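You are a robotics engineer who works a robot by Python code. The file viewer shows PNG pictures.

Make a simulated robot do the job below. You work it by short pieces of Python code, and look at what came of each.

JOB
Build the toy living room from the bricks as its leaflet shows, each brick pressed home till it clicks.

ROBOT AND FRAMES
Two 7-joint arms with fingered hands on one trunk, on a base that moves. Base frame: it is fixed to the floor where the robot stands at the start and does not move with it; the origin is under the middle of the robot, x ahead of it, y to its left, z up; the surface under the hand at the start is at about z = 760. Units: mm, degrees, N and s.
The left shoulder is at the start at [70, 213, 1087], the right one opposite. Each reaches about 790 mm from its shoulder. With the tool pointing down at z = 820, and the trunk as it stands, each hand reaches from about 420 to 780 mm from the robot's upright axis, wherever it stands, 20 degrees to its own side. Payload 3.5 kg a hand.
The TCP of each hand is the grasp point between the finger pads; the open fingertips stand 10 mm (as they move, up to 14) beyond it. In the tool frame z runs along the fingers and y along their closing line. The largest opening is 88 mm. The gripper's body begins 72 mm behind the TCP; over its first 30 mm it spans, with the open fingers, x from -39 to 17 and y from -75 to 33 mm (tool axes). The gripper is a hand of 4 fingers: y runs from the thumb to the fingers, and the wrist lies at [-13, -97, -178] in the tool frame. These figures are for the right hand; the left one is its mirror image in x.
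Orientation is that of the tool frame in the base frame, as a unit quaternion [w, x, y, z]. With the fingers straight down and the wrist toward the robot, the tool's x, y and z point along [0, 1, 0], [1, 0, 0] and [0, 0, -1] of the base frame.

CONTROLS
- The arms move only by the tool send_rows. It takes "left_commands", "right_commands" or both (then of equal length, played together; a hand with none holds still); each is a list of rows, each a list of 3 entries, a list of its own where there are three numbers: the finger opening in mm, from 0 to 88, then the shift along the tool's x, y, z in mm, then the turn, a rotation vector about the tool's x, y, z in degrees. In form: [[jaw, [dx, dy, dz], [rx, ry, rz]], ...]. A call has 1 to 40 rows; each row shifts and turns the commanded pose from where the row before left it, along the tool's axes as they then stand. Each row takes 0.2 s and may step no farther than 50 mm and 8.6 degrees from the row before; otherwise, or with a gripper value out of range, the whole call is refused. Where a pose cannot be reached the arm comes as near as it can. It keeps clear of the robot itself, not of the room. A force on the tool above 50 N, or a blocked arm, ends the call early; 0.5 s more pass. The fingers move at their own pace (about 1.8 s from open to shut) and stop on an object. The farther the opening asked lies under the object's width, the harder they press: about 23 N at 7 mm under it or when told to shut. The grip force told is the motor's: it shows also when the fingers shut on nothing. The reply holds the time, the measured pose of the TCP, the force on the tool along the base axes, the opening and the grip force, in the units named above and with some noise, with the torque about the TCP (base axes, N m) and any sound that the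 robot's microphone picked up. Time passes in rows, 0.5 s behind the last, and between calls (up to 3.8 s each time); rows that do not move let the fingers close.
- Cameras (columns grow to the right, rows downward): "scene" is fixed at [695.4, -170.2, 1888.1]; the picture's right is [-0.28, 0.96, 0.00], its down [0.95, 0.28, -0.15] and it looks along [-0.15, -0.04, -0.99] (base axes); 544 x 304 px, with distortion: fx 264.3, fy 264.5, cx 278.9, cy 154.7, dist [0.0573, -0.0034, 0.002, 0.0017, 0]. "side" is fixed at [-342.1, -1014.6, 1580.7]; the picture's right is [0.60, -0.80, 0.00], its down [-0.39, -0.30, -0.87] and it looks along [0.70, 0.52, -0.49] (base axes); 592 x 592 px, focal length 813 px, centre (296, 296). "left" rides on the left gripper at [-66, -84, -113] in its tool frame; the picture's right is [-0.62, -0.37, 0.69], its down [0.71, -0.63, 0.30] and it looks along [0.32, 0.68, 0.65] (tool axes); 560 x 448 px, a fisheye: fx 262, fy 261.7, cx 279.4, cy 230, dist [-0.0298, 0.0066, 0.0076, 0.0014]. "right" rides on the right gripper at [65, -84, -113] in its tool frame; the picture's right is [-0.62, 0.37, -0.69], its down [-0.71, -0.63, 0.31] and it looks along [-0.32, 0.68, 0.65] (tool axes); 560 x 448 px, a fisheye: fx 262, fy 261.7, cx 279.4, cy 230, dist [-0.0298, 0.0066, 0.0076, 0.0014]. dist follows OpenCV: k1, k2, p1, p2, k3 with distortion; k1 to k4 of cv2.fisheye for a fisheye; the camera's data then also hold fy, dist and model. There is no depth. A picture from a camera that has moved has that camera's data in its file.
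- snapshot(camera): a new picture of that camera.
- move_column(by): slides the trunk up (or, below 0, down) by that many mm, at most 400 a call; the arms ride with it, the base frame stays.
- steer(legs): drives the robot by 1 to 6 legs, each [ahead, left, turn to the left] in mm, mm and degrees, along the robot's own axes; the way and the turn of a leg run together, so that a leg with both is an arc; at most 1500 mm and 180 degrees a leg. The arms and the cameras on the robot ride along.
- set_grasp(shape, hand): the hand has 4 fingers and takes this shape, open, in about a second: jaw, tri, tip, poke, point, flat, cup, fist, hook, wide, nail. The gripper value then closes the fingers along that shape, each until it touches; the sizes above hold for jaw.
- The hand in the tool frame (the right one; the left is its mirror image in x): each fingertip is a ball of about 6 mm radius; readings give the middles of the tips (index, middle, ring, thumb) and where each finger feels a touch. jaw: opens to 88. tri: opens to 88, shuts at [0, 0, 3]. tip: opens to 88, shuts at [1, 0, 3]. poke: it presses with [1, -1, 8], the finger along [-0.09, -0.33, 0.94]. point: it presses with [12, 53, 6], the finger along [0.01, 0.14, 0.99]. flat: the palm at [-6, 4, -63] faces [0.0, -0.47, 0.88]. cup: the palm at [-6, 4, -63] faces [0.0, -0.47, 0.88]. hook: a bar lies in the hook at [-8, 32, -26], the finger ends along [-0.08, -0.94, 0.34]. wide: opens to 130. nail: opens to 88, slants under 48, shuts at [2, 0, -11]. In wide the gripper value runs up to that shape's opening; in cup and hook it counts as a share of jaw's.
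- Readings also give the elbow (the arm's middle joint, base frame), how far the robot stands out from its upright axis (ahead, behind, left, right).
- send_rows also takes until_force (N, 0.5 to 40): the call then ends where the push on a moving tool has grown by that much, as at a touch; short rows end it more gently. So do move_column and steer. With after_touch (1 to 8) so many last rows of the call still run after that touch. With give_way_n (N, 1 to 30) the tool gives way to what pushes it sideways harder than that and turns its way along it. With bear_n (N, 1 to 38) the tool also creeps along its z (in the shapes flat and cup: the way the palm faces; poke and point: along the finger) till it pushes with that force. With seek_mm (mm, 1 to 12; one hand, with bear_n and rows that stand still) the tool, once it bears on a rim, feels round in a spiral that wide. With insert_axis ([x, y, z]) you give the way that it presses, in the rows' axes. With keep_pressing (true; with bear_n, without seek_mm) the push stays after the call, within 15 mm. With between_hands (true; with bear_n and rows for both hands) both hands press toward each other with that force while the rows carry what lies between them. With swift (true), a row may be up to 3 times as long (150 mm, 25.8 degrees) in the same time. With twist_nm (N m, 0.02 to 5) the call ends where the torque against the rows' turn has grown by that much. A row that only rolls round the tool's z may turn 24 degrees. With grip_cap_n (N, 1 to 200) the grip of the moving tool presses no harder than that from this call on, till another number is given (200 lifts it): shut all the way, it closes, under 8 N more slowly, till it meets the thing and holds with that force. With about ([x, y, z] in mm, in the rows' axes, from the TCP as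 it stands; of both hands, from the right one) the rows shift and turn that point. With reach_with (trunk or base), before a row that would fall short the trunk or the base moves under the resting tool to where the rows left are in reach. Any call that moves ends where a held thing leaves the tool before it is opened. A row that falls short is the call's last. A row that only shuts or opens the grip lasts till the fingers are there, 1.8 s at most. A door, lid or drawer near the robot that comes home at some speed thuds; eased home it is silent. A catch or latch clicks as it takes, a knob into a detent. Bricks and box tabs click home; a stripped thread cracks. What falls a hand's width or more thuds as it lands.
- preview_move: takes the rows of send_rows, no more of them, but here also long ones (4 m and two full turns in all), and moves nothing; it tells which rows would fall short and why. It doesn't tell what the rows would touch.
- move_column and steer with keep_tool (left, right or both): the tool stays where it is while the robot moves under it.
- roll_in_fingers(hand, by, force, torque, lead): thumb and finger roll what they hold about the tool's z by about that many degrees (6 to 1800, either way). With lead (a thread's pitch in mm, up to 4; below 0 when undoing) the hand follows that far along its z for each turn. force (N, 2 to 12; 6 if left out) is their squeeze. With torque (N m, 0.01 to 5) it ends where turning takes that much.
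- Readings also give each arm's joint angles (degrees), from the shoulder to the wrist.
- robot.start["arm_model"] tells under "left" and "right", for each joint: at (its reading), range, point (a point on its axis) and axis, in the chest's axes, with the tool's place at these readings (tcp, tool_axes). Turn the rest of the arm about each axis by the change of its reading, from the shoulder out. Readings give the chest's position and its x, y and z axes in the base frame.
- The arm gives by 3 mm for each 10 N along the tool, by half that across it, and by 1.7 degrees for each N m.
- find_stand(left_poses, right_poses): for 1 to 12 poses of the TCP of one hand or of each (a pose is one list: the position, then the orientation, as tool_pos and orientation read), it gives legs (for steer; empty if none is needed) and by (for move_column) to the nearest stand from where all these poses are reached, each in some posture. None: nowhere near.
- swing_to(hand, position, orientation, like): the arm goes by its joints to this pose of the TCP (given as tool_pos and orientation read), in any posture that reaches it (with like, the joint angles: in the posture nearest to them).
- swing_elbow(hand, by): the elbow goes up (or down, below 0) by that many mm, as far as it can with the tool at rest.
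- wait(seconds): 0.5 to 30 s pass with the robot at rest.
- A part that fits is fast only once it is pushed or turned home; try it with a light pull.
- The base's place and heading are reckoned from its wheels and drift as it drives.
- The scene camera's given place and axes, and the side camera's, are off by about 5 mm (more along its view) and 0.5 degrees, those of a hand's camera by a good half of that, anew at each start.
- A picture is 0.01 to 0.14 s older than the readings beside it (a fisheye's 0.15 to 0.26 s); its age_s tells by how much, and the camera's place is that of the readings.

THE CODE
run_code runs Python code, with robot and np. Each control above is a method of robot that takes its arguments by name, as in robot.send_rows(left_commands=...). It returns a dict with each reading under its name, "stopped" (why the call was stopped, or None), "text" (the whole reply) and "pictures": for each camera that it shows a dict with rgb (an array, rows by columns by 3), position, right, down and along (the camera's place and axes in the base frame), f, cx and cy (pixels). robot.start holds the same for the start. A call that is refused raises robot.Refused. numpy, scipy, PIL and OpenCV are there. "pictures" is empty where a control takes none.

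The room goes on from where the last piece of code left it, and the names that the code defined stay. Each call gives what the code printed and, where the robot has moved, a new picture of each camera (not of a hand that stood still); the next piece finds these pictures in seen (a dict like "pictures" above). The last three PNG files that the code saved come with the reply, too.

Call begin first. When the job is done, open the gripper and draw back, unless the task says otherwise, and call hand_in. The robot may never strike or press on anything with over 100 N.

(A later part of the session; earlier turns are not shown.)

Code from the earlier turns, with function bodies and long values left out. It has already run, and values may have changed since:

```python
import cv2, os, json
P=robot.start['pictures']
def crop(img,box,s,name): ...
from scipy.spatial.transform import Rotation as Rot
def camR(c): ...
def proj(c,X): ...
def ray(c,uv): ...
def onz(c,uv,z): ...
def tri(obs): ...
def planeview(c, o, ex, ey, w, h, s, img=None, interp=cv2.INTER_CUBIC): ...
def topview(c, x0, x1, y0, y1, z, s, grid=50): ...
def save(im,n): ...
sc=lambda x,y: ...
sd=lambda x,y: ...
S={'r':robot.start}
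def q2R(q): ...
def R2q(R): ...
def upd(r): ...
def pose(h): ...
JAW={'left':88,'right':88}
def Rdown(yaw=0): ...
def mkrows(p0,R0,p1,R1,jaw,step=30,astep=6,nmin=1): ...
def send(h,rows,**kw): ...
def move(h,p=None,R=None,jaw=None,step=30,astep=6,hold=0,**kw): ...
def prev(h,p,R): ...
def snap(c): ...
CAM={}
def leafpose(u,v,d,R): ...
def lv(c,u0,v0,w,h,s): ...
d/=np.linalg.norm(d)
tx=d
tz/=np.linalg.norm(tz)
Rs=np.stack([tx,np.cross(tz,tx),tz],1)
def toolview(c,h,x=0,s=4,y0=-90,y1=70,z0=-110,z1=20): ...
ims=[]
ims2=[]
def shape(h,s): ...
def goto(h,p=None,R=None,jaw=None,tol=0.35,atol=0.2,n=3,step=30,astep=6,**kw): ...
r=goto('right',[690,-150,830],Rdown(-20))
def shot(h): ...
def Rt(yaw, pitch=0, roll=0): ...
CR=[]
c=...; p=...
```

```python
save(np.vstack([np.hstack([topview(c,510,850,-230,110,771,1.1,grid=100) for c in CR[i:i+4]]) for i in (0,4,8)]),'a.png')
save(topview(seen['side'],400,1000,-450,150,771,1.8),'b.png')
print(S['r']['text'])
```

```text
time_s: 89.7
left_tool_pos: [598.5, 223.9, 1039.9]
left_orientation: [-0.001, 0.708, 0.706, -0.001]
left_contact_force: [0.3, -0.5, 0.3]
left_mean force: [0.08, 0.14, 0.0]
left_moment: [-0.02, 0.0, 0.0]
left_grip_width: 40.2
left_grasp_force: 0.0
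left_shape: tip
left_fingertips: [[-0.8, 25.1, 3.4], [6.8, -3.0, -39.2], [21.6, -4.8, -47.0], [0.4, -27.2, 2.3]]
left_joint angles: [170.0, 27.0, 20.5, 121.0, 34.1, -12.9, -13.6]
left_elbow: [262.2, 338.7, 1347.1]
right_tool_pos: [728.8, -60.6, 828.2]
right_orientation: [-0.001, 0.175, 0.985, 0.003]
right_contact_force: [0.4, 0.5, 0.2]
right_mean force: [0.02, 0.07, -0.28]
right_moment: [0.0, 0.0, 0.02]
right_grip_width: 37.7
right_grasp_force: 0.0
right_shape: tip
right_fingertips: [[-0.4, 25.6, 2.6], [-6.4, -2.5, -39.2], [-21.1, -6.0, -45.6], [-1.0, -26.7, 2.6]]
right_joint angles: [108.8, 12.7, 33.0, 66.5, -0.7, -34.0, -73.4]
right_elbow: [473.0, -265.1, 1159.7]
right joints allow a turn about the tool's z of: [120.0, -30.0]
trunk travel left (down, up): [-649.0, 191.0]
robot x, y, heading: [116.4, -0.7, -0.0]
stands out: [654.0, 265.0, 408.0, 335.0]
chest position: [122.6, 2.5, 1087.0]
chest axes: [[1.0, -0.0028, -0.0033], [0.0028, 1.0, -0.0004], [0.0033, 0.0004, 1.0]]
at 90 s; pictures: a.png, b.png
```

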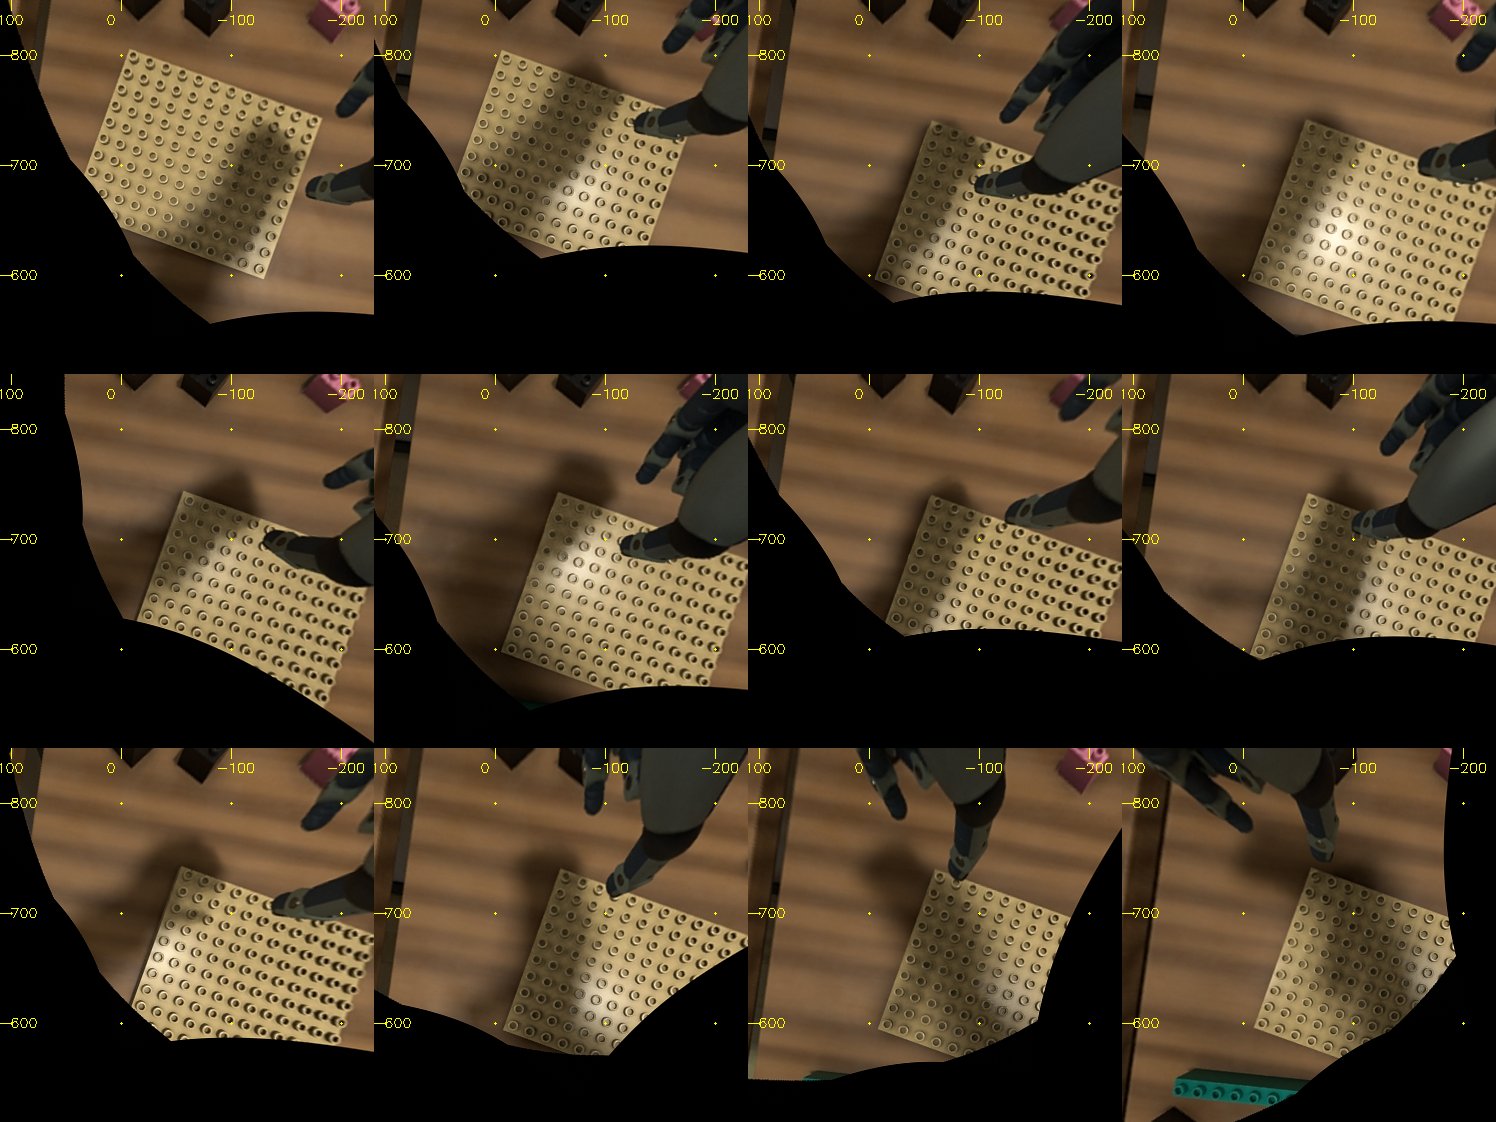

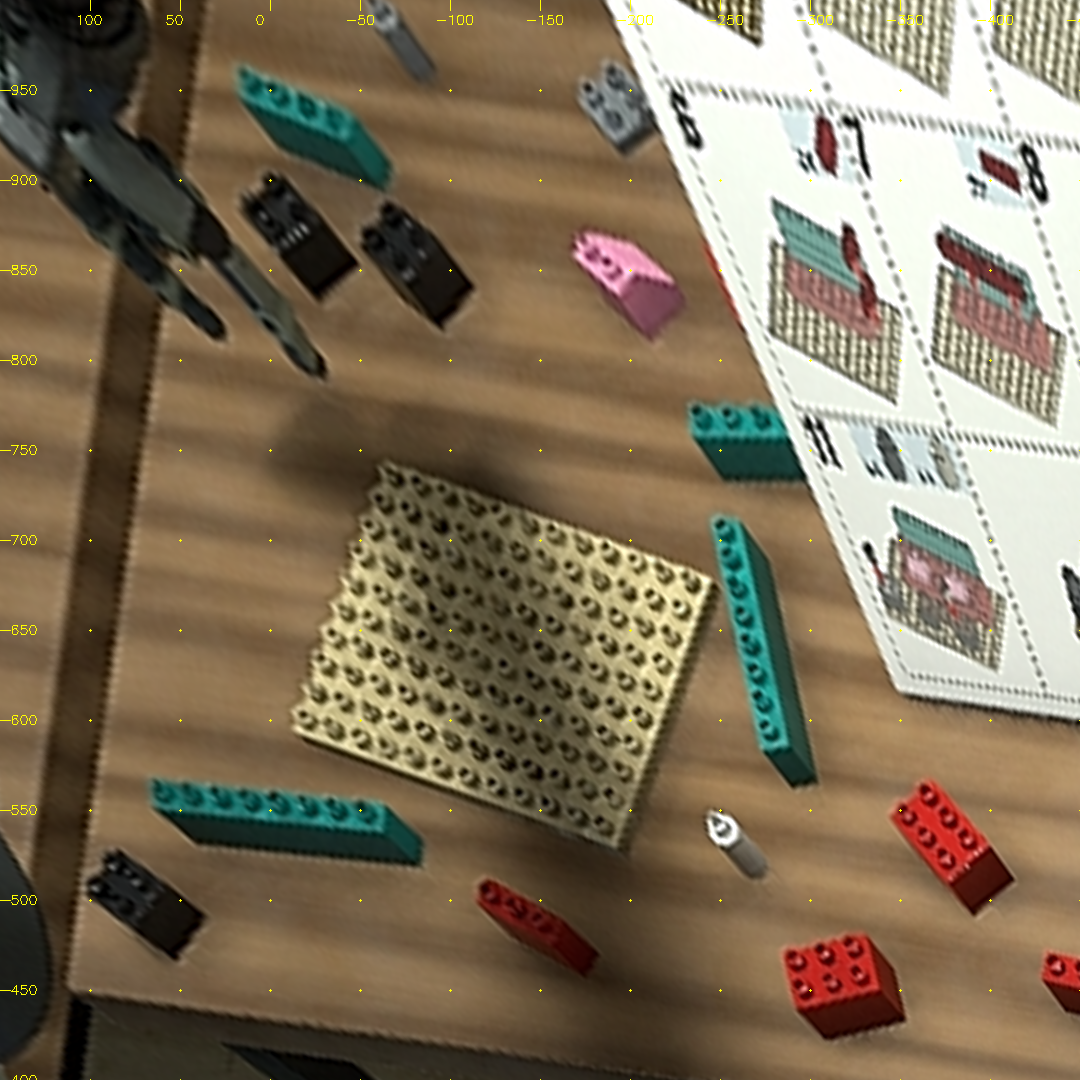

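```python
from scipy.optimize import least_squares
from scipy.ndimage import map_coordinates, gaussian_filter
PITCH=16.0
def T(R,p): M=np.eye(4); M[:3,:3]=R; M[:3,3]=p; return M
def Tv(v): return T(Rot.from_rotvec(np.radians(v[3:6])).as_matrix(),v[:3])
def vT(M): return np.r_[M[:3,3],np.degrees(Rot.from_matrix(M[:3,:3]).as_rotvec())]
def ap(M,X): return np.asarray(X,float)@M[:3,:3].T+M[:3,3]
inv=np.linalg.inv
def Tz(x,y,z,yaw): return T(Rot.from_euler('z',yaw,degrees=True).as_matrix(),[x,y,z])
def Tcam(c): return T(camR(c),c['position'])
def withT(c,M):
    d=dict(c); d['position']=M[:3,3].copy(); d['right'],d['down'],d['along']=M[:3,0].copy(),M[:3,1].copy(),M[:3,2].copy(); return d
def gray(c):
    if 'g' not in c: c['g']=np.log(c['rgb'].astype(np.float32).mean(2)+12)
    return c['g']
def samp(c,X,img=None):
    uv=proj(c,X.reshape(-1,3)); g=gray(c) if img is None else img
    return map_coordinates(g,[uv[:,1],uv[:,0]],order=1,mode='nearest').reshape(X.shape[:-1])
def ringkernel(s,ri=3.0,ro=4.7):
    n=int(6*s); y,x=np.mgrid[-n:n+1,-n:n+1]/s; r=np.hypot(x,y)
    k=np.exp(-((r-(ri+0.75))/0.55)**2); k2=np.exp(-((r-(ri-0.75))/0.55)**2)
    return (k/k.sum()-k2/k2.sum()).astype(np.float32)
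def okpix(c,uv,m=10):
    return (uv[:,0]>m)&(uv[:,0]<560-m)&(uv[:,1]>m)&(uv[:,1]<448-m)&(np.hypot(uv[:,0]-279.4,uv[:,1]-230)<285)
def findstuds(c,M,pts,search=4,s=5):
    # pts in object frame M (stud top centres); returns measured object-frame xy, score
    out=[];K=ringkernel(s); h=search+6.4
    for q in pts:
        im=planeview(c,ap(M,q+[-h,-h,0]),M[:3,0],M[:3,1],2*h,2*h,s,img=gray(c))
        f=cv2.matchTemplate(im,K,cv2.TM_CCORR); i,j=np.unravel_index(f.argmax(),f.shape)
        if 0<i<f.shape[0]-1 and 0<j<f.shape[1]-1:
            di=.5*(f[i-1,j]-f[i+1,j])/(f[i-1,j]-2*f[i,j]+f[i+1,j]); dj=.5*(f[i,j-1]-f[i,j+1])/(f[i,j-1]-2*f[i,j]+f[i,j+1])
            n=K.shape[0]//2; out.append([q[0]-h+(j+dj+n+.5)/s,q[1]-h+(i+di+n+.5)/s,q[2],f[i,j]])
        else: out.append([q[0],q[1],q[2],0])
    return np.array(out)
GRID=np.array([[(i-5.5)*PITCH,(4.5-j)*PITCH,0] for j in range(10) for i in range(12)])
def studfit(c,M,pts=GRID,searches=(6,2.5,1.5),dof=6,thr=0.12):
    M=M.copy()
    for k,se in enumerate(searches):
        W=ap(M,pts); v=c['position']-W; el=v@M[:3,2]/np.linalg.norm(v,axis=1)
        ok=okpix(c,proj(c,W))&(el>0.5); m=findstuds(c,M,pts[ok],se); g=m[:,3]>thr
        Q=pts[ok][g]; uv=proj(c,ap(M,m[g,:3]))
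        d=dof if k>0 else 3
        def full(x): return np.array([x[0],x[1],0,0,0,x[2]]) if d==3 else (np.array([x[0],x[1],x[3],0,0,x[2]]) if d==4 else x)
        f=lambda x:(proj(c,ap(M@Tv(full(x)),Q))-uv).ravel()
        x0=np.zeros(d); x0[:2]=np.median(m[g,:2]-Q[:,:2],0)
        sol=least_squares(f,x0,loss='cauchy',f_scale=0.5 if k else 1.5); M=M@Tv(full(sol.x)); e=np.linalg.norm(sol.fun.reshape(-1,2),axis=1)
    inl=e<1.0
    return M,Q[inl],uv[inl],np.sqrt((e[inl]**2).mean()),len(e)
PL=Tz(634.3,-121.3,768.5,-109.7)
FR=[]
for c in CR[2:]:
    M,Q,uv,rms,n=studfit(c,PL); FR.append((c,M,Q,uv))
    M2=T(c['tR'],c['tp'])@T(CAM['right'][1],[65.3,-83.3,-112.6])@inv(Tcam(c))@M
    print(len(Q),n,round(rms,2),vT(inv(PL)@M),vT(inv(PL)@M2))
```

```text
90 90 0.24 [-0.04  2.46  1.59  0.15 -0.34 -0.13] [-0.06  2.97  3.08  0.06 -0.21  0.01]
104 109 0.22 [-0.63  1.59  2.49  0.07  0.11 -0.16] [-1.52  1.91  2.27 -0.1   0.1   0.07]
77 78 0.17 [-1.22  2.95  1.79 -0.02 -0.16 -0.08] [-1.6   2.95  1.25  0.03 -0.09  0.09]
100 101 0.22 [-0.13  2.59  1.3   0.3  -0.16 -0.03] [-0.03  1.96  2.65  0.22 -0.08  0.01]
71 71 0.15 [-0.39  1.5   1.93 -0.01 -0.2  -0.21] [-0.13  2.05  1.69  0.03 -0.35  0.17]
73 75 0.19 [ 0.27  2.06  3.33 -0.01 -0.18 -0.17] [-0.24  2.88  2.86  0.06 -0.16  0.06]
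91 91 0.2 [-1.62  2.61  1.98  0.17 -0.23 -0.  ] [-0.98  2.18  1.89  0.01 -0.2  -0.  ]
77 78 0.23 [ 1.56  1.79  3.15 -0.1  -0.15 -0.06] [ 1.6   1.71  1.86 -0.26 -0.25  0.06]
74 74 0.21 [ 0.82  2.37  1.62  0.02 -0.08 -0.1 ] [ 1.33  2.49  2.08  0.01 -0.18  0.21]
78 78 0.17 [ 1.25  2.91  1.47  0.35 -0.03 -0.18] [ 1.49  2.3   0.92  0.18 -0.13 -0.02]
at 90 s; pictures: none, as the robot has not moved
```

```python
def handeye(FR,mode,X0,PL,scale=False):
    def res(x):
        X=X0@Tv(x[:6]); W=PL@Tv(x[6:12]); out=[]
        for c,M,Q,uv in FR:
            CP=inv(Tcam(c))@M
            if scale: CP=CP.copy(); CP[:3,3]*=1+x[12]
            B=T(c['tR'],c['tp']) if mode=='tool' else Tcam(c)@inv(X0)
            E=vT(inv(B)@W@inv(CP)@inv(X)); out.append(E*np.array([1,1,1,5,5,5]))
        return np.concatenate(out+[x[:3]/4,x[3:6]/.6])
    s=least_squares(res,np.zeros(13 if scale else 12)); E=s.fun[:-6].reshape(-1,6)/np.array([1,1,1,5,5,5])
    print(mode,s.x,'\n rms',np.sqrt((E**2).mean(0))); return X0@Tv(s.x[:6]),PL@Tv(s.x[6:12]),E
Xs=[inv(T(c['tR'],c['tp']))@Tcam(c) for c in CR]
X0R=T(Rot.from_matrix([x[:3,:3] for x in Xs]).mean().as_matrix(),np.mean([x[:3,3] for x in Xs],0)); print(X0R)
for mode in('tool','cam'):
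    handeye(FR,mode,X0R,PL,True); X,W,E=handeye(FR,mode,X0R,PL); print(X[:3,3],vT(W)); print(E)
```

```text
[[  -0.62   -0.71   -0.32   65.36]
 [   0.37   -0.63    0.68  -83.29]
 [  -0.69    0.3     0.65 -112.53]
 [   0.      0.      0.      1.  ]]
tool [ 0.77 -0.11  1.95 -0.02 -0.01  0.03  0.19  3.71  2.07  0.08 -0.17 -0.14 -0.  ] 
 rms [0.47 0.43 0.58 0.12 0.11 0.07]
tool [ 0.82 -0.23  1.48 -0.02 -0.02  0.03  0.44  3.55  1.74  0.08 -0.17 -0.14] 
 rms [0.48 0.44 0.58 0.12 0.11 0.07]
[  64.54  -81.83 -112.2 ] [ 637.49 -122.91  770.24   -0.11   -0.2  -109.84]
[[ 0.49 -0.67  1.03  0.04  0.07 -0.06]
 [-0.48  0.05  0.27 -0.12 -0.24 -0.  ]
 [-0.63  0.2  -0.77 -0.02 -0.02  0.02]
 [ 0.61  0.73  0.38  0.2  -0.02 -0.04]
 [ 0.    0.34 -0.07  0.01  0.12  0.13]
 [-0.07 -0.54  0.5  -0.02  0.03 -0.03]
 [-0.41  0.05  0.2   0.03  0.06 -0.06]
 [ 0.85  0.56 -0.6  -0.26 -0.1  -0.01]
 [-0.01 -0.24 -0.    0.03 -0.02  0.14]
 [-0.41 -0.39 -0.9   0.11  0.13 -0.08]]
cam [-0.04  0.17  1.    0.11 -0.1  -0.02  1.06  3.13 -0.91  0.07 -0.07  0.01  0.01] 
 rms [0.42 0.32 0.58 0.11 0.14 0.05]
cam [-0.21  0.54  2.39  0.11 -0.1  -0.02  0.33  3.6   0.06  0.07 -0.07  0.01] 
 rms [0.43 0.33 0.61 0.11 0.14 0.05]
[  64.33  -82.08 -110.66] [ 637.57 -122.82  768.56   -0.02   -0.11 -109.69]
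[[ 0.23 -0.26 -0.63  0.07  0.17 -0.01]
 [ 0.25  0.57  0.55 -0.01 -0.27 -0.05]
 [-0.49 -0.23 -0.43 -0.05  0.03  0.04]
 [ 0.19  0.22 -0.92  0.22 -0.02  0.05]
 [ 0.08 -0.01  0.09 -0.09  0.09 -0.05]
 [-0.24 -0.03  0.93 -0.03  0.02 -0.08]
 [-0.86 -0.25  0.4   0.09  0.06  0.08]
 [ 0.78  0.62  0.82 -0.2  -0.13  0.05]
 [ 0.   -0.39 -0.5  -0.04 -0.13  0.02]
 [-0.01 -0.17 -0.2   0.03  0.19 -0.06]]
at 90 s; pictures: none, as the robot has not moved
```

```python
XH={'right':T(X0R[:3,:3],[64.6,-82.2,-111.9])}
def fixc(c): return withT(c,T(c['tR'],c['tp'])@XH[c['hand']])
_shot=shot
def shot(h): return fixc(_shot(h))
GEO=dict(H=19.2,hs=4.5,ri=3.0,ro=4.7,gap=0.2)
class Brick:
    def __init__(s,name,nx,ny,kind='brick'): s.name,s.nx,s.ny,s.kind=name,nx,ny,kind; s.M=None
    @property
    def H(s): return GEO['H']/3 if s.kind=='plate' else GEO['H']
    @property
    def half(s): return (s.nx*PITCH-GEO['gap'])/2,(s.ny*PITCH-GEO['gap'])/2
    def studs(s):
        js=[1] if s.kind=='slope' else range(s.ny)
        return np.array([[(i-(s.nx-1)/2)*PITCH,(j-(s.ny-1)/2)*PITCH,s.H+GEO['hs']] for j in js for i in range(s.nx)])
    def poly(s):
        a,b=s.half;H=s.H
        prof=[(-b,0),(b,0),(b,H),(-b,H)] if s.kind!='slope' else [(-b,0),(b,0),(b,H),(0,H),(-b,GEO.get('lip',3.6))]
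        n=len(prof); V=np.array([[x,y,z] for x in(-a,a) for y,z in prof])
        F=[list(range(n))[::-1],list(range(n,2*n))]+[[i,(i+1)%n,n+(i+1)%n,n+i] for i in range(n)]
        N=[]
        for f in F:
            v=np.cross(V[f[1]]-V[f[0]],V[f[2]]-V[f[1]]); v/=np.linalg.norm(v)
            if v@(V[f[0]]-V.mean(0))<0: v=-v
            N.append(v)
        return V,F,np.array(N)
    def hits(s,X,e,eps=0.25):
        # does the segment from X (object frame) to eye e pass through this brick?
        D=e-X; hit=np.zeros(len(X),bool)
        def cyl(c,r,z0,z1):
            d=D[:,:2]; o=X[:,:2]-c[:2]; A=(d*d).sum(1); B=(o*d).sum(1); C=(o*o).sum(1)-r*r; q=B*B-A*C; sq=np.sqrt(np.maximum(q,0))
            ta=(z0-X[:,2])/D[:,2]; tb=(z1-X[:,2])/D[:,2]
            lo=np.maximum.reduce([(-B-sq)/A,np.minimum(ta,tb),0*A]); hi=np.minimum.reduce([(-B+sq)/A,np.maximum(ta,tb),1+0*A]); return (q>0)&(hi>lo)
        if s.kind=='round': hit|=cyl(np.zeros(2),s.half[0]-eps,eps,s.H-eps)
        else:
            V,F,N=s.poly(); lo=np.zeros(len(X)); hi=np.ones(len(X))
            for f,n in zip(F,N):
                a=(X-V[f[0]])@n+eps; b=D@n; t=-a/np.where(abs(b)<1e-9,1e-9,b)
                lo=np.where(b<0,np.maximum(lo,t),lo); hi=np.where(b>=0,np.minimum(hi,t),hi)
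            hit|=hi>lo
        for c in s.studs(): hit|=cyl(c,GEO['ro']-eps,s.H,c[2]-eps)
        return hit
    def edges(s,e,ds=1.5,studs=True):
        # returns points, tangents, tags (0 silhouette,1 crease,2 inner ring,3 outer ring, 4 bottom edge)
        X=[];Tn=[];G=[]
        def circ(c,r,tag,n,sel=None):
            a=np.arange(n)*2*np.pi/n; u=np.stack([np.cos(a),np.sin(a),0*a],1); t=np.stack([-np.sin(a),np.cos(a),0*a],1)
            k=np.ones(n,bool) if sel is None else sel(u)
            X.extend(c+r*u[k]);Tn.extend(t[k]);G.extend([tag]*k.sum())
        if s.kind=='round':
            r=s.half[0]; d=e[:2]/np.linalg.norm(e[:2]); circ(np.array([0,0,s.H]),r,0,40); circ(np.zeros(3),r,4,40,lambda u:u[:,:2]@d>0.1)
            al=np.arccos(r/np.linalg.norm(e[:2]))
            for sg in(-1,1):
                an=np.arctan2(d[1],d[0])+sg*al
                for z in np.arange(1,s.H-.5,1.): X.append([r*np.cos(an),r*np.sin(an),z]);Tn.append([0,0,1.]);G.append(0)
        else:
            V,F,N=s.poly(); vis=[(e-V[f[0]])@n/np.linalg.norm(e-V[f[0]]) for f,n in zip(F,N)]; E={}
            for k,f in enumerate(F):
                for i in range(len(f)): E.setdefault(tuple(sorted((f[i],f[(i+1)%len(f)]))),[]).append(k)
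            for (i,j),fs in E.items():
                v=[vis[k] for k in fs]
                if max(v)<=0: continue
                if min(v)>0 and min(v)<0.12: continue
                Ln=np.linalg.norm(V[j]-V[i]); t=(V[j]-V[i])/Ln; n=max(2,int((Ln-2)/ds))
                tag=1 if min(v)>0 else (4 if V[i][2]==0 and V[j][2]==0 else 0)
                for u in np.linspace(1,Ln-1,n): X.append(V[i]+t*u);Tn.append(t);G.append(tag)
        if studs:
            for c in s.studs(): circ(c,GEO['ri'],2,12); circ(c,GEO['ro'],3,16)
        X,Tn,G=np.array(X),np.array(Tn),np.array(G); k=~s.hits(X,e)
        return X[k],Tn[k],G[k]
def fingercaps(c):
    t=c['tips']; i,th=t[0],t[3]; sg=1 if c['hand']=='right' else -1
    o=(i[1]-th[1]-12-16)/32
    caps=[(i,i+[0,7-4*o,-15],7.5),(i+[0,7-4*o,-15],[2*sg,26+7*o,-36],8.5),([2*sg,26+7*o,-36],[3*sg,30,-75],10),
          (th,th+[0,-7+2*o,-19],7.5),(th+[0,-7+2*o,-19],[2*sg,-30-7*o,-46],9),([2*sg,-27-7*o,-52],[4*sg,-22,-80],17),([4*sg,-22,-75],[4*sg,20,-80],17),(t[1],t[1]+[0,25,6],9)]
    return [(np.array(a,float),np.array(b,float),r) for a,b,r in caps]
def handocc(c,W):
    X=(W-c['tp'])@c['tR']; e=(c['position']-c['tp'])@c['tR']; D=X-e; Ln=np.linalg.norm(D,axis=1); D=D/Ln[:,None]; occ=np.zeros(len(W),bool)
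    for a,b,r in fingercaps(c):
        for u in np.linspace(0,1,8):
            q=a+(b-a)*u-e; t=np.minimum(D@q,Ln); occ|=np.linalg.norm(q-D*t[:,None],axis=1)<r
    return occ
def feat(c):
    if 'ft' not in c: c['ft']=np.sqrt(c['rgb'].astype(np.float32)+4)*16
    return c['ft']
def edgesearch(c,uv,nrm,rng):
    st=0.25; o=np.arange(-rng-.75,rng+.76,st); tg=np.stack([-nrm[:,1],nrm[:,0]],1); I=0
    for w in(-.7,0,.7):
        Pp=(uv[:,None]+o[None,:,None]*nrm[:,None]+w*tg[:,None]).astype(np.float32)
        I=I+cv2.remap(feat(c),Pp[...,0],Pp[...,1],cv2.INTER_CUBIC)/3
    g=np.linalg.norm(I[:,4:]-I[:,:-4],axis=2); o=o[2:-2]
    pk=np.zeros_like(g); m=(g[:,1:-1]>=g[:,:-2])&(g[:,1:-1]>g[:,2:]); pk[:,1:-1]=g[:,1:-1]*m
    k=np.clip((pk*np.exp(-.5*(o/(rng*.8))**2)).argmax(1),1,len(o)-2); r=np.arange(len(k))
    a,b,d=g[r,k-1],g[r,k],g[r,k+1]; off=o[k]+st*np.clip(.5*(a-d)/np.minimum(a-2*b+d,-1e-6),-1,1)
    return off,pk[r,k]
def measure(c,b,M,rng,others=(),tags=(0,1,2,3,4),gmin=7,hand=True):
    e=ap(inv(M),c['position']); X,Tn,G=b.edges(e); W=ap(M,X); k=np.isin(G,tags)&okpix(c,proj(c,W),6)
    if hand and 'tips' in c: k&=~handocc(c,W)
    for o,Mo in others: k&=~o.hits(ap(inv(Mo),W),ap(inv(Mo),c['position']),eps=-0.5)
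    X,Tn,G,W=X[k],Tn[k],G[k],W[k]
    if len(X)==0: return X,np.zeros((0,2)),np.zeros((0,2)),np.zeros(0),G
    uv=proj(c,W); t=proj(c,ap(M,X+.05*Tn))-uv; t/=np.linalg.norm(t,axis=1)[:,None]; n=np.stack([-t[:,1],t[:,0]],1)
    off,g=edgesearch(c,uv,n,rng); k=g>gmin
    if rng>2.1: k&=(G!=2)&(G!=3)
    return X[k],(uv+off[:,None]*n)[k],n[k],np.minimum(g[k]/25,1),G[k]
def fitbrick(cs,b,M,free='xyw',rngs=(8,5,3,2,1.5,1.2,1.2),prior=None,others=(),tags=(0,1,2,3,4),verbose=False,gmin=7):
    if isinstance(cs,dict): cs=[cs]
    idx=['xyzuvw'.index(a) for a in free]; M0=M.copy(); C=T(np.eye(3),[0,0,b.H*.6]); Ci=inv(C)
    def mk(M,x): v=np.zeros(6); v[idx]=x; return M@C@Tv(v)@Ci
    for rng in rngs:
        ms=[measure(c,b,M,rng,others,tags,gmin) for c in cs]; fs=max(.3,rng/5)
        def raw(x): 
            Mx=mk(M,x); return np.concatenate([((proj(c,ap(Mx,m[0]))-m[1])*m[2]).sum(1) for c,m in zip(cs,ms) if len(m[0])])
        w0=np.concatenate([m[3] for m in ms]); x=np.zeros(len(idx))
        for it in range(5):
            r=raw(x); J=np.stack([(raw(x+d*.01)-r)/.01 for d in np.eye(len(idx))],1); w=w0/(1+(r/fs)**2)/0.6**2
            A=J.T@(J*w[:,None])+1e-3*np.eye(len(idx)); g=J.T@(w*r)
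            if prior is not None:
                dv=vT(inv(M0@C)@mk(M,x)@C)[idx]; pw=1/np.array(prior,float)[idx]**2; A+=np.diag(pw); g+=pw*dv
            x-=np.linalg.solve(A,g)
        r=raw(x); M=mk(M,x)
    info=dict(n=len(r),inl=round(float((abs(r)<.5).mean()),2),rms=round(float(np.sqrt((r[abs(r)<.8]**2).mean())),2),sd=np.sqrt(np.diag(inv(A))),ms=ms,r=r)
    if verbose: print(b.name,'n',info['n'],'inl',info['inl'],'rms',info['rms'],'sd',info['sd'])
    return M,info
def overlay(c,items,center=None,half=60,s=6,gain=1.0):
    if center is None: center=ap(items[0][1],[0,0,items[0][0].H/2])
    u,v=np.round(proj(c,center)[0]).astype(int); A=np.array([[1/s,0,u-half+.5/s-.5],[0,1/s,v-half+.5/s-.5]])
    im=cv2.warpAffine(c['rgb'],A,(2*half*s,2*half*s),flags=cv2.INTER_CUBIC|cv2.WARP_INVERSE_MAP)
    im=(255*(im/255.)**(1/gain)).astype(np.uint8)
    for it in items:
        b,M=it[:2]; col=it[2] if len(it)>2 else (255,255,0)
        X,_,G=b.edges(ap(inv(M),c['position'])); W=ap(M,X); oc=handocc(c,W) if 'tips' in c else np.zeros(len(W),bool)
        for q,o in zip((proj(c,W)-[u-half,v-half]+.5)*s-.5,oc): cv2.circle(im,(int(round(q[0])),int(round(q[1]))),1,(90,90,255) if o else col,-1)
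    return im
ZT=760.5
tA=Brick('tealA',8,1); tA.M=Tz(534,-10,ZT,-96)
goto('right',[690,-60,860],Rt(20),n=1)
prev('right',[535,-10,830],Rt(-6))
goto('right',[535,-10,830],Rt(-6),n=1)
c=shot('right')
M,info=fitbrick(c,tA,tA.M,verbose=True); print(vT(M))
M2,info=fitbrick(c,tA,M,free='xyzw',rngs=(2,1.5,1.2,1.2),verbose=True); print(vT(M2))
save(overlay(c,[(tA,M2)],half=100,s=5),'a.png')
```

```text
goto off [-0.9  0.1  2. ] [-0.16 -0.03  0.36]
every row is in reach
right fingertips at the last pose, as now bent (base frame): [[562.0, -12.0, 826.0], [532.0, -15.0, 868.0], [528.0, -29.0, 875.0], [510.0, -7.0, 826.0]]
  goto off [0.2 0.5 2.7] [ 0.17  0.15 -0.32]
tealA n 344 inl 0.56 rms 0.41 sd [0.08 0.06 0.11]
[538.67  -7.54 760.5   -0.    -0.   -95.86]
tealA n 345 inl 0.79 rms 0.35 sd [0.08 0.19 0.37 0.09]
[540.53  -8.35 756.77  -0.    -0.   -95.81]
at 94 s; pictures: scene, right, side, a.png
```

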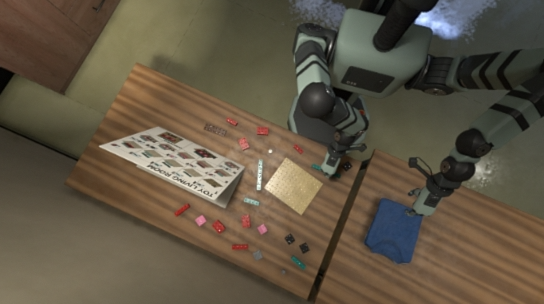

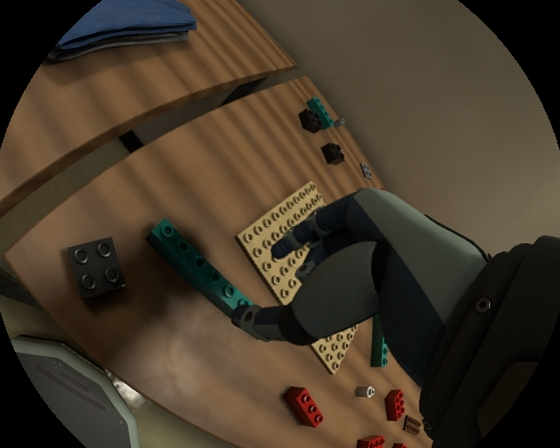

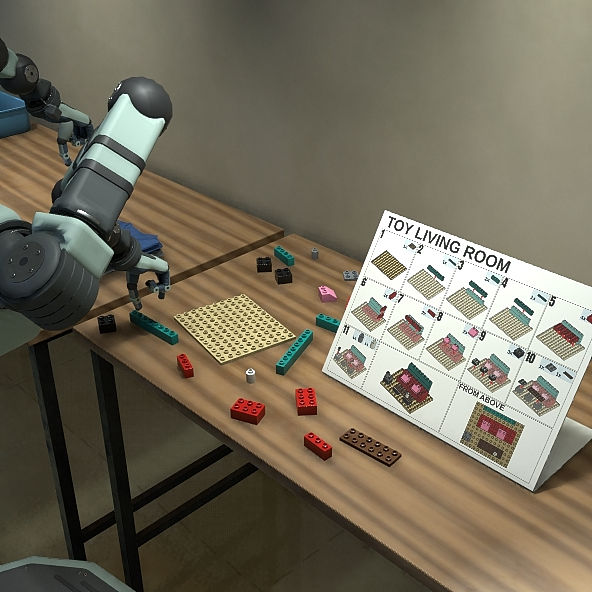

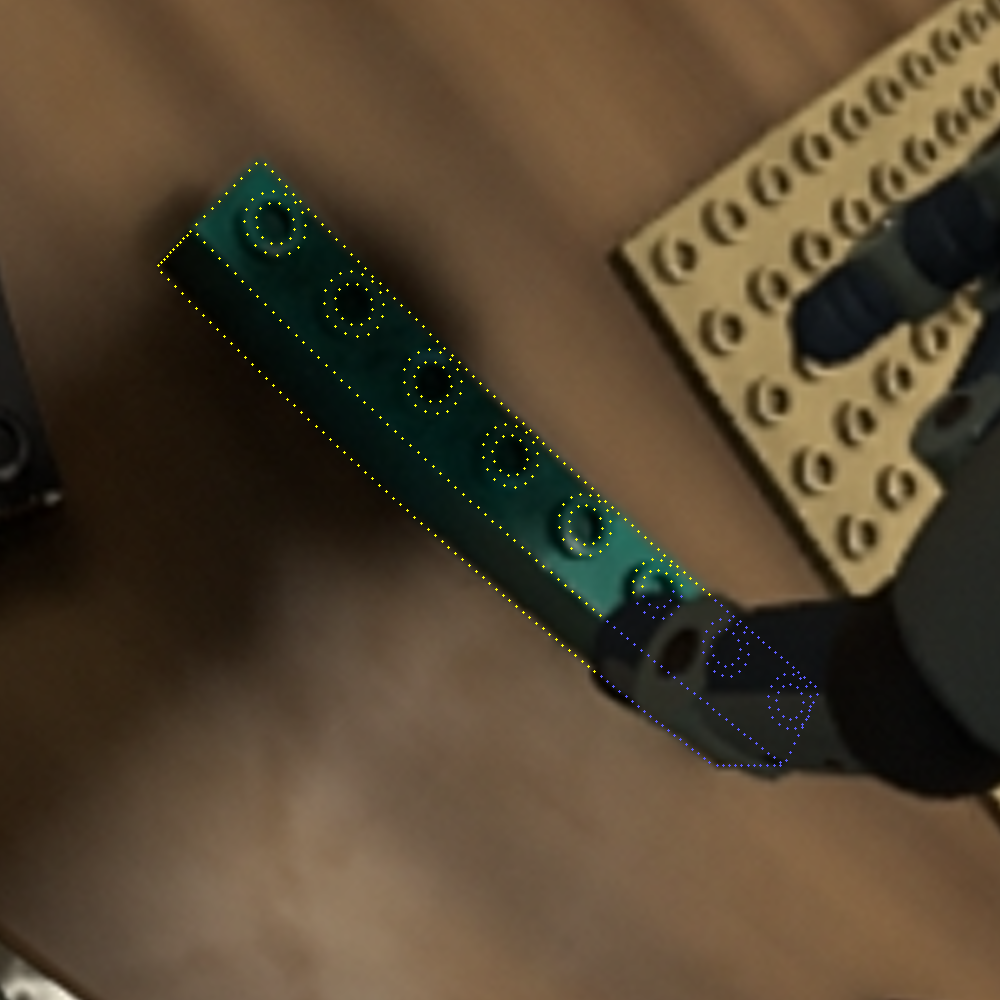

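```python
GEO['Hb']=4.0
Brick.H=property(lambda s: {'plate':GEO.get('Hp',6.4),'base':GEO['Hb']}.get(s.kind,GEO['H']))
base=Brick('base',12,10,'base')
def platecam(c,PLw,**kw):
    M,Q,uv,rms,n=studfit(c,PLw,**kw); return withT(c,inv(M)@Tcam(c))   # camera in plate (stud-top) frame
def inplate(c,M):
    d=withT(c,inv(M)@Tcam(c)); Tt=inv(M)@T(c['tR'],c['tp']); d['tp'],d['tR']=Tt[:3,3],Tt[:3,:3]; return d
CP=[inplate(fixc(c),T(c['tR'],c['tp'])@XH['right']@inv(Tcam(c))@M) for c,M,Q,uv in FR]
for it in range(3):
    ms=[]
    for c in CP:
        Mb=Tz(0,0,-GEO['hs']-GEO['Hb'],0); m=measure(c,base,Mb,2 if it==0 else 1.2); ms.append((c,ap(Mb,m[0]),m))
    def res(x):
        hs,Hb,ri,ro,gap,dz=x; out=[]
        for c,W,m in ms:
            W=W.copy(); G=m[4]; ring=(G==2)|(G==3); top=(~ring)&(abs(W[:,2]+GEO['hs'])<1e-6); bot=(~ring)&(abs(W[:,2]+GEO['hs']+GEO['Hb'])<1e-6)
            ctr=np.floor(W[:,:2]/16)*16+8; u=W[:,:2]-ctr; u/=np.linalg.norm(u,axis=1)[:,None]
            W[G==2,:2]=(ctr+u*ri)[G==2]; W[G==3,:2]=(ctr+u*ro)[G==3]; W[ring,2]=dz
            W[top,2]=-hs; W[bot,2]=-hs-Hb
            for a,hf in enumerate(base.half): k=(~ring)&(abs(abs(W[:,a])-hf)<1e-6); W[k,a]=np.sign(W[k,a])*(hf+(GEO['gap']-gap)/2)
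            out.append(((proj(c,W)-m[1])*m[2]).sum(1)*m[3])
        return np.concatenate(out)
    s=least_squares(res,[GEO['hs'],GEO['Hb'],GEO['ri'],GEO['ro'],GEO['gap'],0],loss='cauchy',f_scale=.3); print(s.x,np.median(abs(s.fun)))
    GEO['hs'],GEO['Hb']=s.x[0],s.x[1]
c=CP[0]; save(overlay(c,[(base,Tz(0,0,-GEO['hs']-GEO['Hb'],0))],center=[-70,50,0],half=55,s=9),'a.png')
```

```text
[ 4.03  4.09  2.84  4.5   0.47 -0.38] 0.18527352708554323
[ 4.    4.54  2.83  4.54  0.49 -0.28] 0.1670825384631177
[ 4.    4.68  2.83  4.54  0.49 -0.28] 0.16728321791134781
at 94 s; pictures: a.png
```

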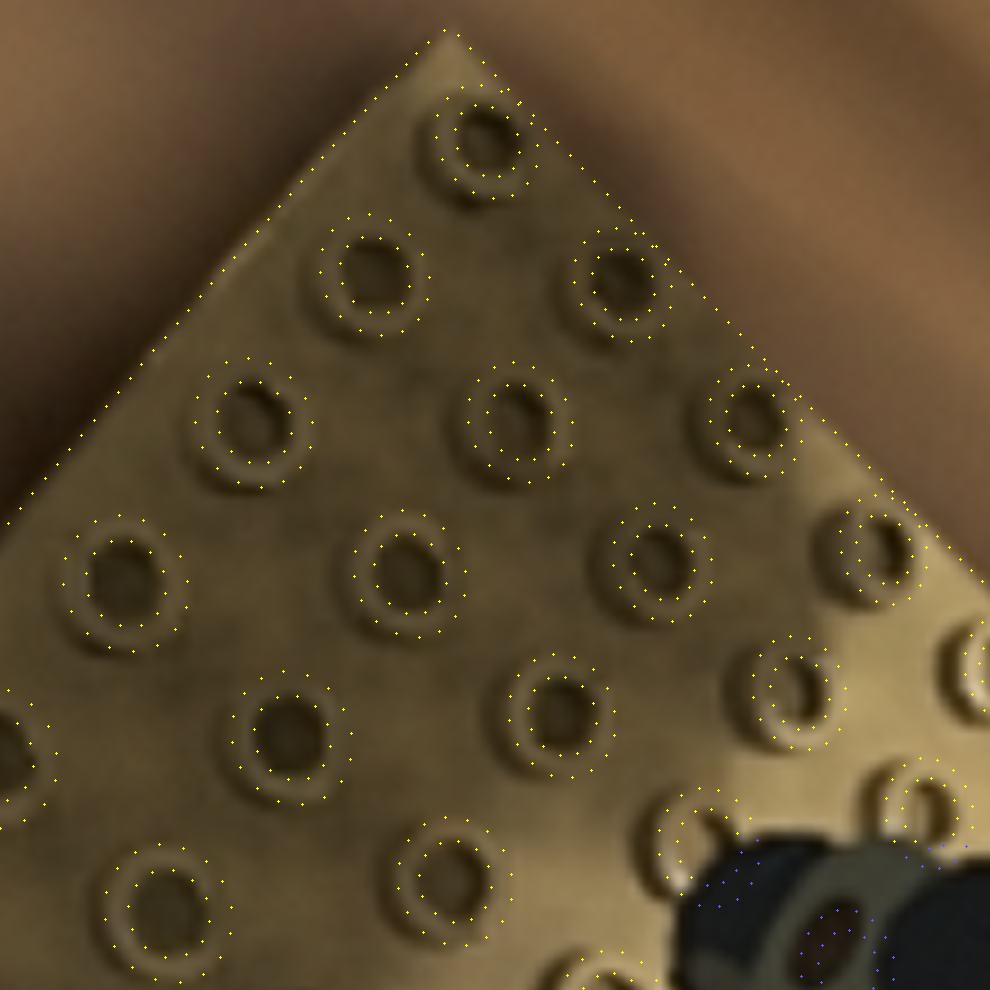

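```python
GEO.update(hs=3.7,ri=2.85,ro=4.55,gap=0.4,Hb=4.7)
def Ttool(c): return T(c['tR'],c['tp'])
def shotn(h,n=3):
    cs=[shot(h) for _ in range(n)]; c=cs[-1]; c['rgb']=np.round(np.mean([k['rgb'] for k in cs],0)).astype(np.uint8); return c
def rel(h,A,B,step=20,astep=5,hold=2,nmin=1,**kw):
    rows=mkrows(A[:3,3],A[:3,:3],B[:3,3],B[:3,:3],JAW[h],step,astep,nmin)+[[JAW[h],[0,0,0],[0,0,0]]]*hold
    return send(h,rows,**kw)
def grip(h,w,n=3,**kw):
    JAW[h]=w; return send(h,[[w,[0,0,0],[0,0,0]]]*n,**kw)
def brief(h,r=None):
    r=r or S['r']; t=r[h+'_fingertips']
    print(' t',r['time_s'],'p',r[h+'_tool_pos'],'F',r.get(h+'_mean force',r[h+'_contact_force']),'M',r[h+'_moment'],'w',r[h+'_grip_width'],'g',r[h+'_grasp_force'],'tips',t[0],t[3],{k:v for k,v in r.items() if k not in BASEKEYS})
BASEKEYS=set(S['r'].keys())|set(robot.start.keys())|{h+k for h in('left','right') for k in('_mean force'," joints allow a turn about the tool's z of")}
def gripT(zc,yaw=0,pitch=0,roll=0,x=0,y=0):
    # tool pose in the brick frame: pinch centre at (x,y,zc); yaw 0: index toward brick +Y
    R=Rdown(90+yaw)@Rot.from_euler('xy',[pitch,roll],degrees=True).as_matrix(); return T(R,np.array([x,y,zc])-R@np.array([0,-0.6,2.6]))
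tA.M=M2
G=gripT(12.5)
W=Tz(0,0,0,0)@tA.M@G; W[2,3]=775.5
print(vT(W))
goto('right',W[:3,3]+[0,0,25],W[:3,:3],jaw=40,n=1)
c=shotn('right'); M,info=fitbrick(c,tA,tA.M,free='xyzw',rngs=(4,3,2,1.5,1.2,1.2),verbose=True); print(vT(M)); 
a,b_=shot('right'),shot('right'); print('frame diff',np.std(a['rgb'].astype(float)-b_['rgb']),a['tp'],b_['tp'],a['age_s'])
rel('right',Ttool(c),M@G,step=8); brief('right')
c=shotn('right'); M,info=fitbrick(c,tA,M,free='xyzw',rngs=(4,3,2,1.5,1.2,1.2),verbose=True); print(vT(M),vT(inv(M@G)@Ttool(c)))
save(overlay(c,[(tA,M)],half=110,s=4,gain=1.5),'a.png')
```

```text
[541.12  -8.41 775.5  133.56 120.67   0.  ]
  goto off [ 0.38  0.41 -2.1 ] [-0.49  0.02 -0.03]
tealA n 309 inl 0.76 rms 0.38 sd [0.08 0.15 0.25 0.09]
[539.43  -8.11 758.26  -0.    -0.   -95.72]
frame diff 1.6212239071077816 [541.5  -8.  798.4] [541.5  -8.  798.4] 0.19
 t 96.1 p [540.3, -7.9, 771.2] F [-0.1, 0.32, 0.08] M [-0.01, 0.01, 0.03] w 37.7 g 0.1 tips [-0.4, 25.6, 2.6] [-1.0, -26.7, 2.6] {}
tealA n 258 inl 0.67 rms 0.41 sd [0.08 0.24 0.32 0.12]
[540.94  -9.39 755.51  -0.    -0.   -95.68] [ 1.42 -1.38 -0.59 -0.24  0.09  0.23]
at 96 s; pictures: scene, right, side, a.png
```

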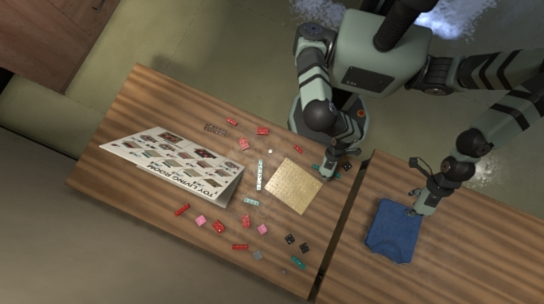

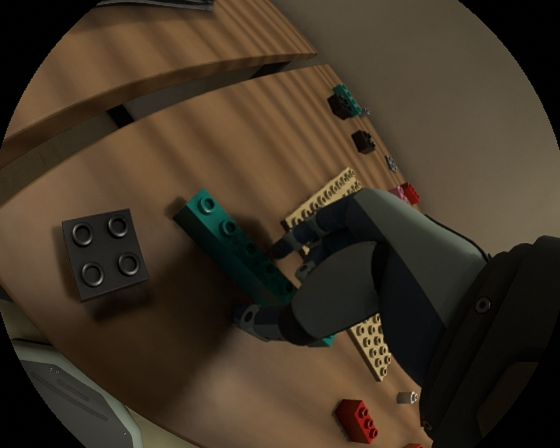

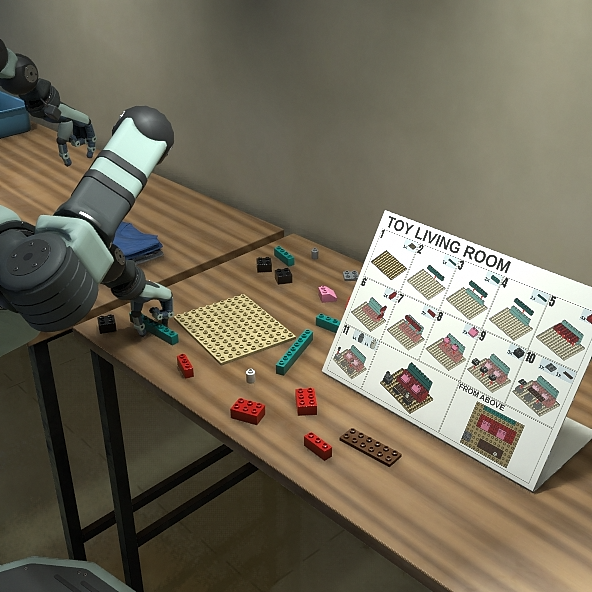

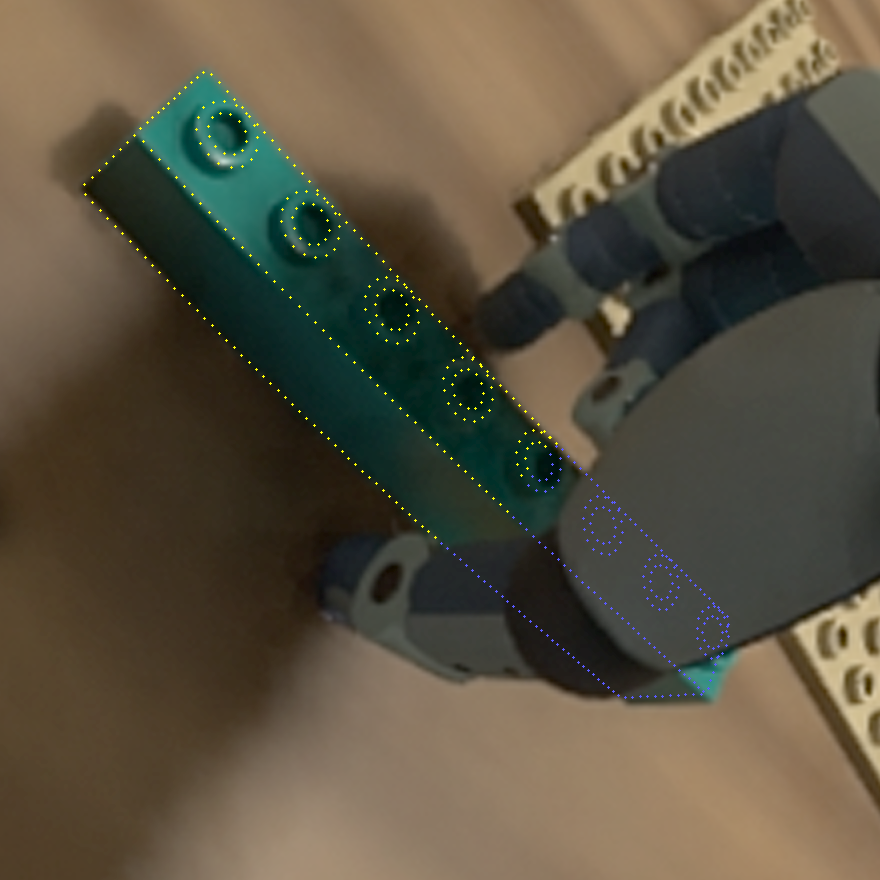

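```python
PLs=Tz(637.5,-122.9,770.2,-109.8)  # stud-top frame in world
def plate_refine(c,Mb,others=(),rngs=(1.5,1.2),**kw):
    return fitbrick(c,base,Mb,free='xyzuvw',rngs=rngs,others=others,**kw)
CP2=[]
for c in CP:
    Mb,info=plate_refine(c,Tz(0,0,-GEO['hs']-GEO['Hb'],0)); print(vT(Mb),info['inl'],info['rms']); CP2.append(inplate(c,Mb))
PLb=PLs@Tz(0,0,-8.4,0)
tests=[(Brick('k1',2,2),(862,-15,45)),(Brick('k2',2,2),(846,-80,50)),(Brick('tB',8,1),(632,-275,12)),(Brick('t4',4,1),(923,-25,70))]
ims=[]
for b,(x,y,a) in tests:
    M=inv(PLb)@Tz(x,y,761.8,a); cs=[c for c in CP2 if okpix(c,proj(c,M[:3,3]),20)[0]]
    M,info=fitbrick(cs,b,M,free='xyw',rngs=(8,5,3,2,1.5,1.2)); M,info=fitbrick(cs,b,M,free='xyzw',rngs=(2,1.5,1.2,1.2),verbose=True); b.M=M; b.cs=cs
    print(vT(M),vT(PLb@M))
    for tag in range(5):
        Mt,i2=fitbrick(cs,b,M,free='xyzw',rngs=(1.2,1.2),tags=(tag,),prior=[.05,.05,5,1,1,.05]); print('  tag',tag,i2['n'],round(Mt[2,3]-M[2,3],2),end='')
    print()
    ims.append(overlay(cs[1],[(b,M)],half=35,s=8,gain=1.6))
save(np.vstack([np.hstack(ims[:2]),np.hstack(ims[2:])]),'a.png')
```

```text
[ 0.02  0.01 -8.74 -0.04  0.03 -0.01] 0.83 0.31
[ 0.06  0.03 -8.89 -0.05 -0.14 -0.03] 0.91 0.26
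[-0.01  0.   -8.73 -0.04  0.04 -0.02] 0.85 0.29
[ 0.07 -0.02 -8.81 -0.1  -0.1  -0.01] 0.88 0.28
[ 0.01  0.02 -8.71  0.02  0.09  0.  ] 0.85 0.29
[ 0.06  0.01 -8.83  0.05 -0.13  0.01] 0.92 0.26
[-0.1  -0.02 -8.61 -0.14  0.11 -0.01] 0.81 0.31
[ 0.02  0.06 -8.86  0.21  0.    0.02] 0.91 0.26
[-0.01  0.05 -8.96  0.2   0.07  0.01] 0.92 0.26
[-0.02  0.03 -9.03  0.05  0.19 -0.01] 0.94 0.25
k1 n 1910 inl 0.61 rms 0.41 sd [0.11 0.1  0.12 0.17]
[-179.23  178.3    -2.74    0.      0.    152.41] [865.97 -14.66 759.06   0.     0.    42.61]
  tag 0 435 -0.63  tag 1 351 -0.17  tag 2 374 0.23  tag 3 466 -0.17  tag 4 307 0.9
k2 n 1780 inl 0.62 rms 0.4 sd [0.06 0.14 0.12 0.15]
[-112.09  184.88   -2.5     0.      0.    160.83] [849.42 -80.07 759.3    0.     0.    51.03]
  tag 0 441 -0.27  tag 1 304 -0.32  tag 2 352 0.72  tag 3 431 -0.05  tag 4 295 1.34
tB n 2560 inl 0.62 rms 0.41 sd [0.06 0.14 0.09 0.07]
[144.09  46.81  -2.6    0.     0.   122.29] [ 632.73 -274.33  759.2     0.      0.     12.49]
  tag 0 339 -0.45  tag 1 469 -0.17  tag 2 557 0.89  tag 3 720 -0.2  tag 4 488 0.85
t4 n 2129 inl 0.63 rms 0.4 sd [0.08 0.18 0.13 0.14]
[-190.67  237.7    -3.1     0.      0.    177.23] [925.74 -24.02 758.7    0.     0.    67.43]
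  tag 0 422 -0.85  tag 1 468 -0.2  tag 2 383 0.52  tag 3 493 -0.26  tag 4 389 0.98
at 96 s; pictures: a.png
```

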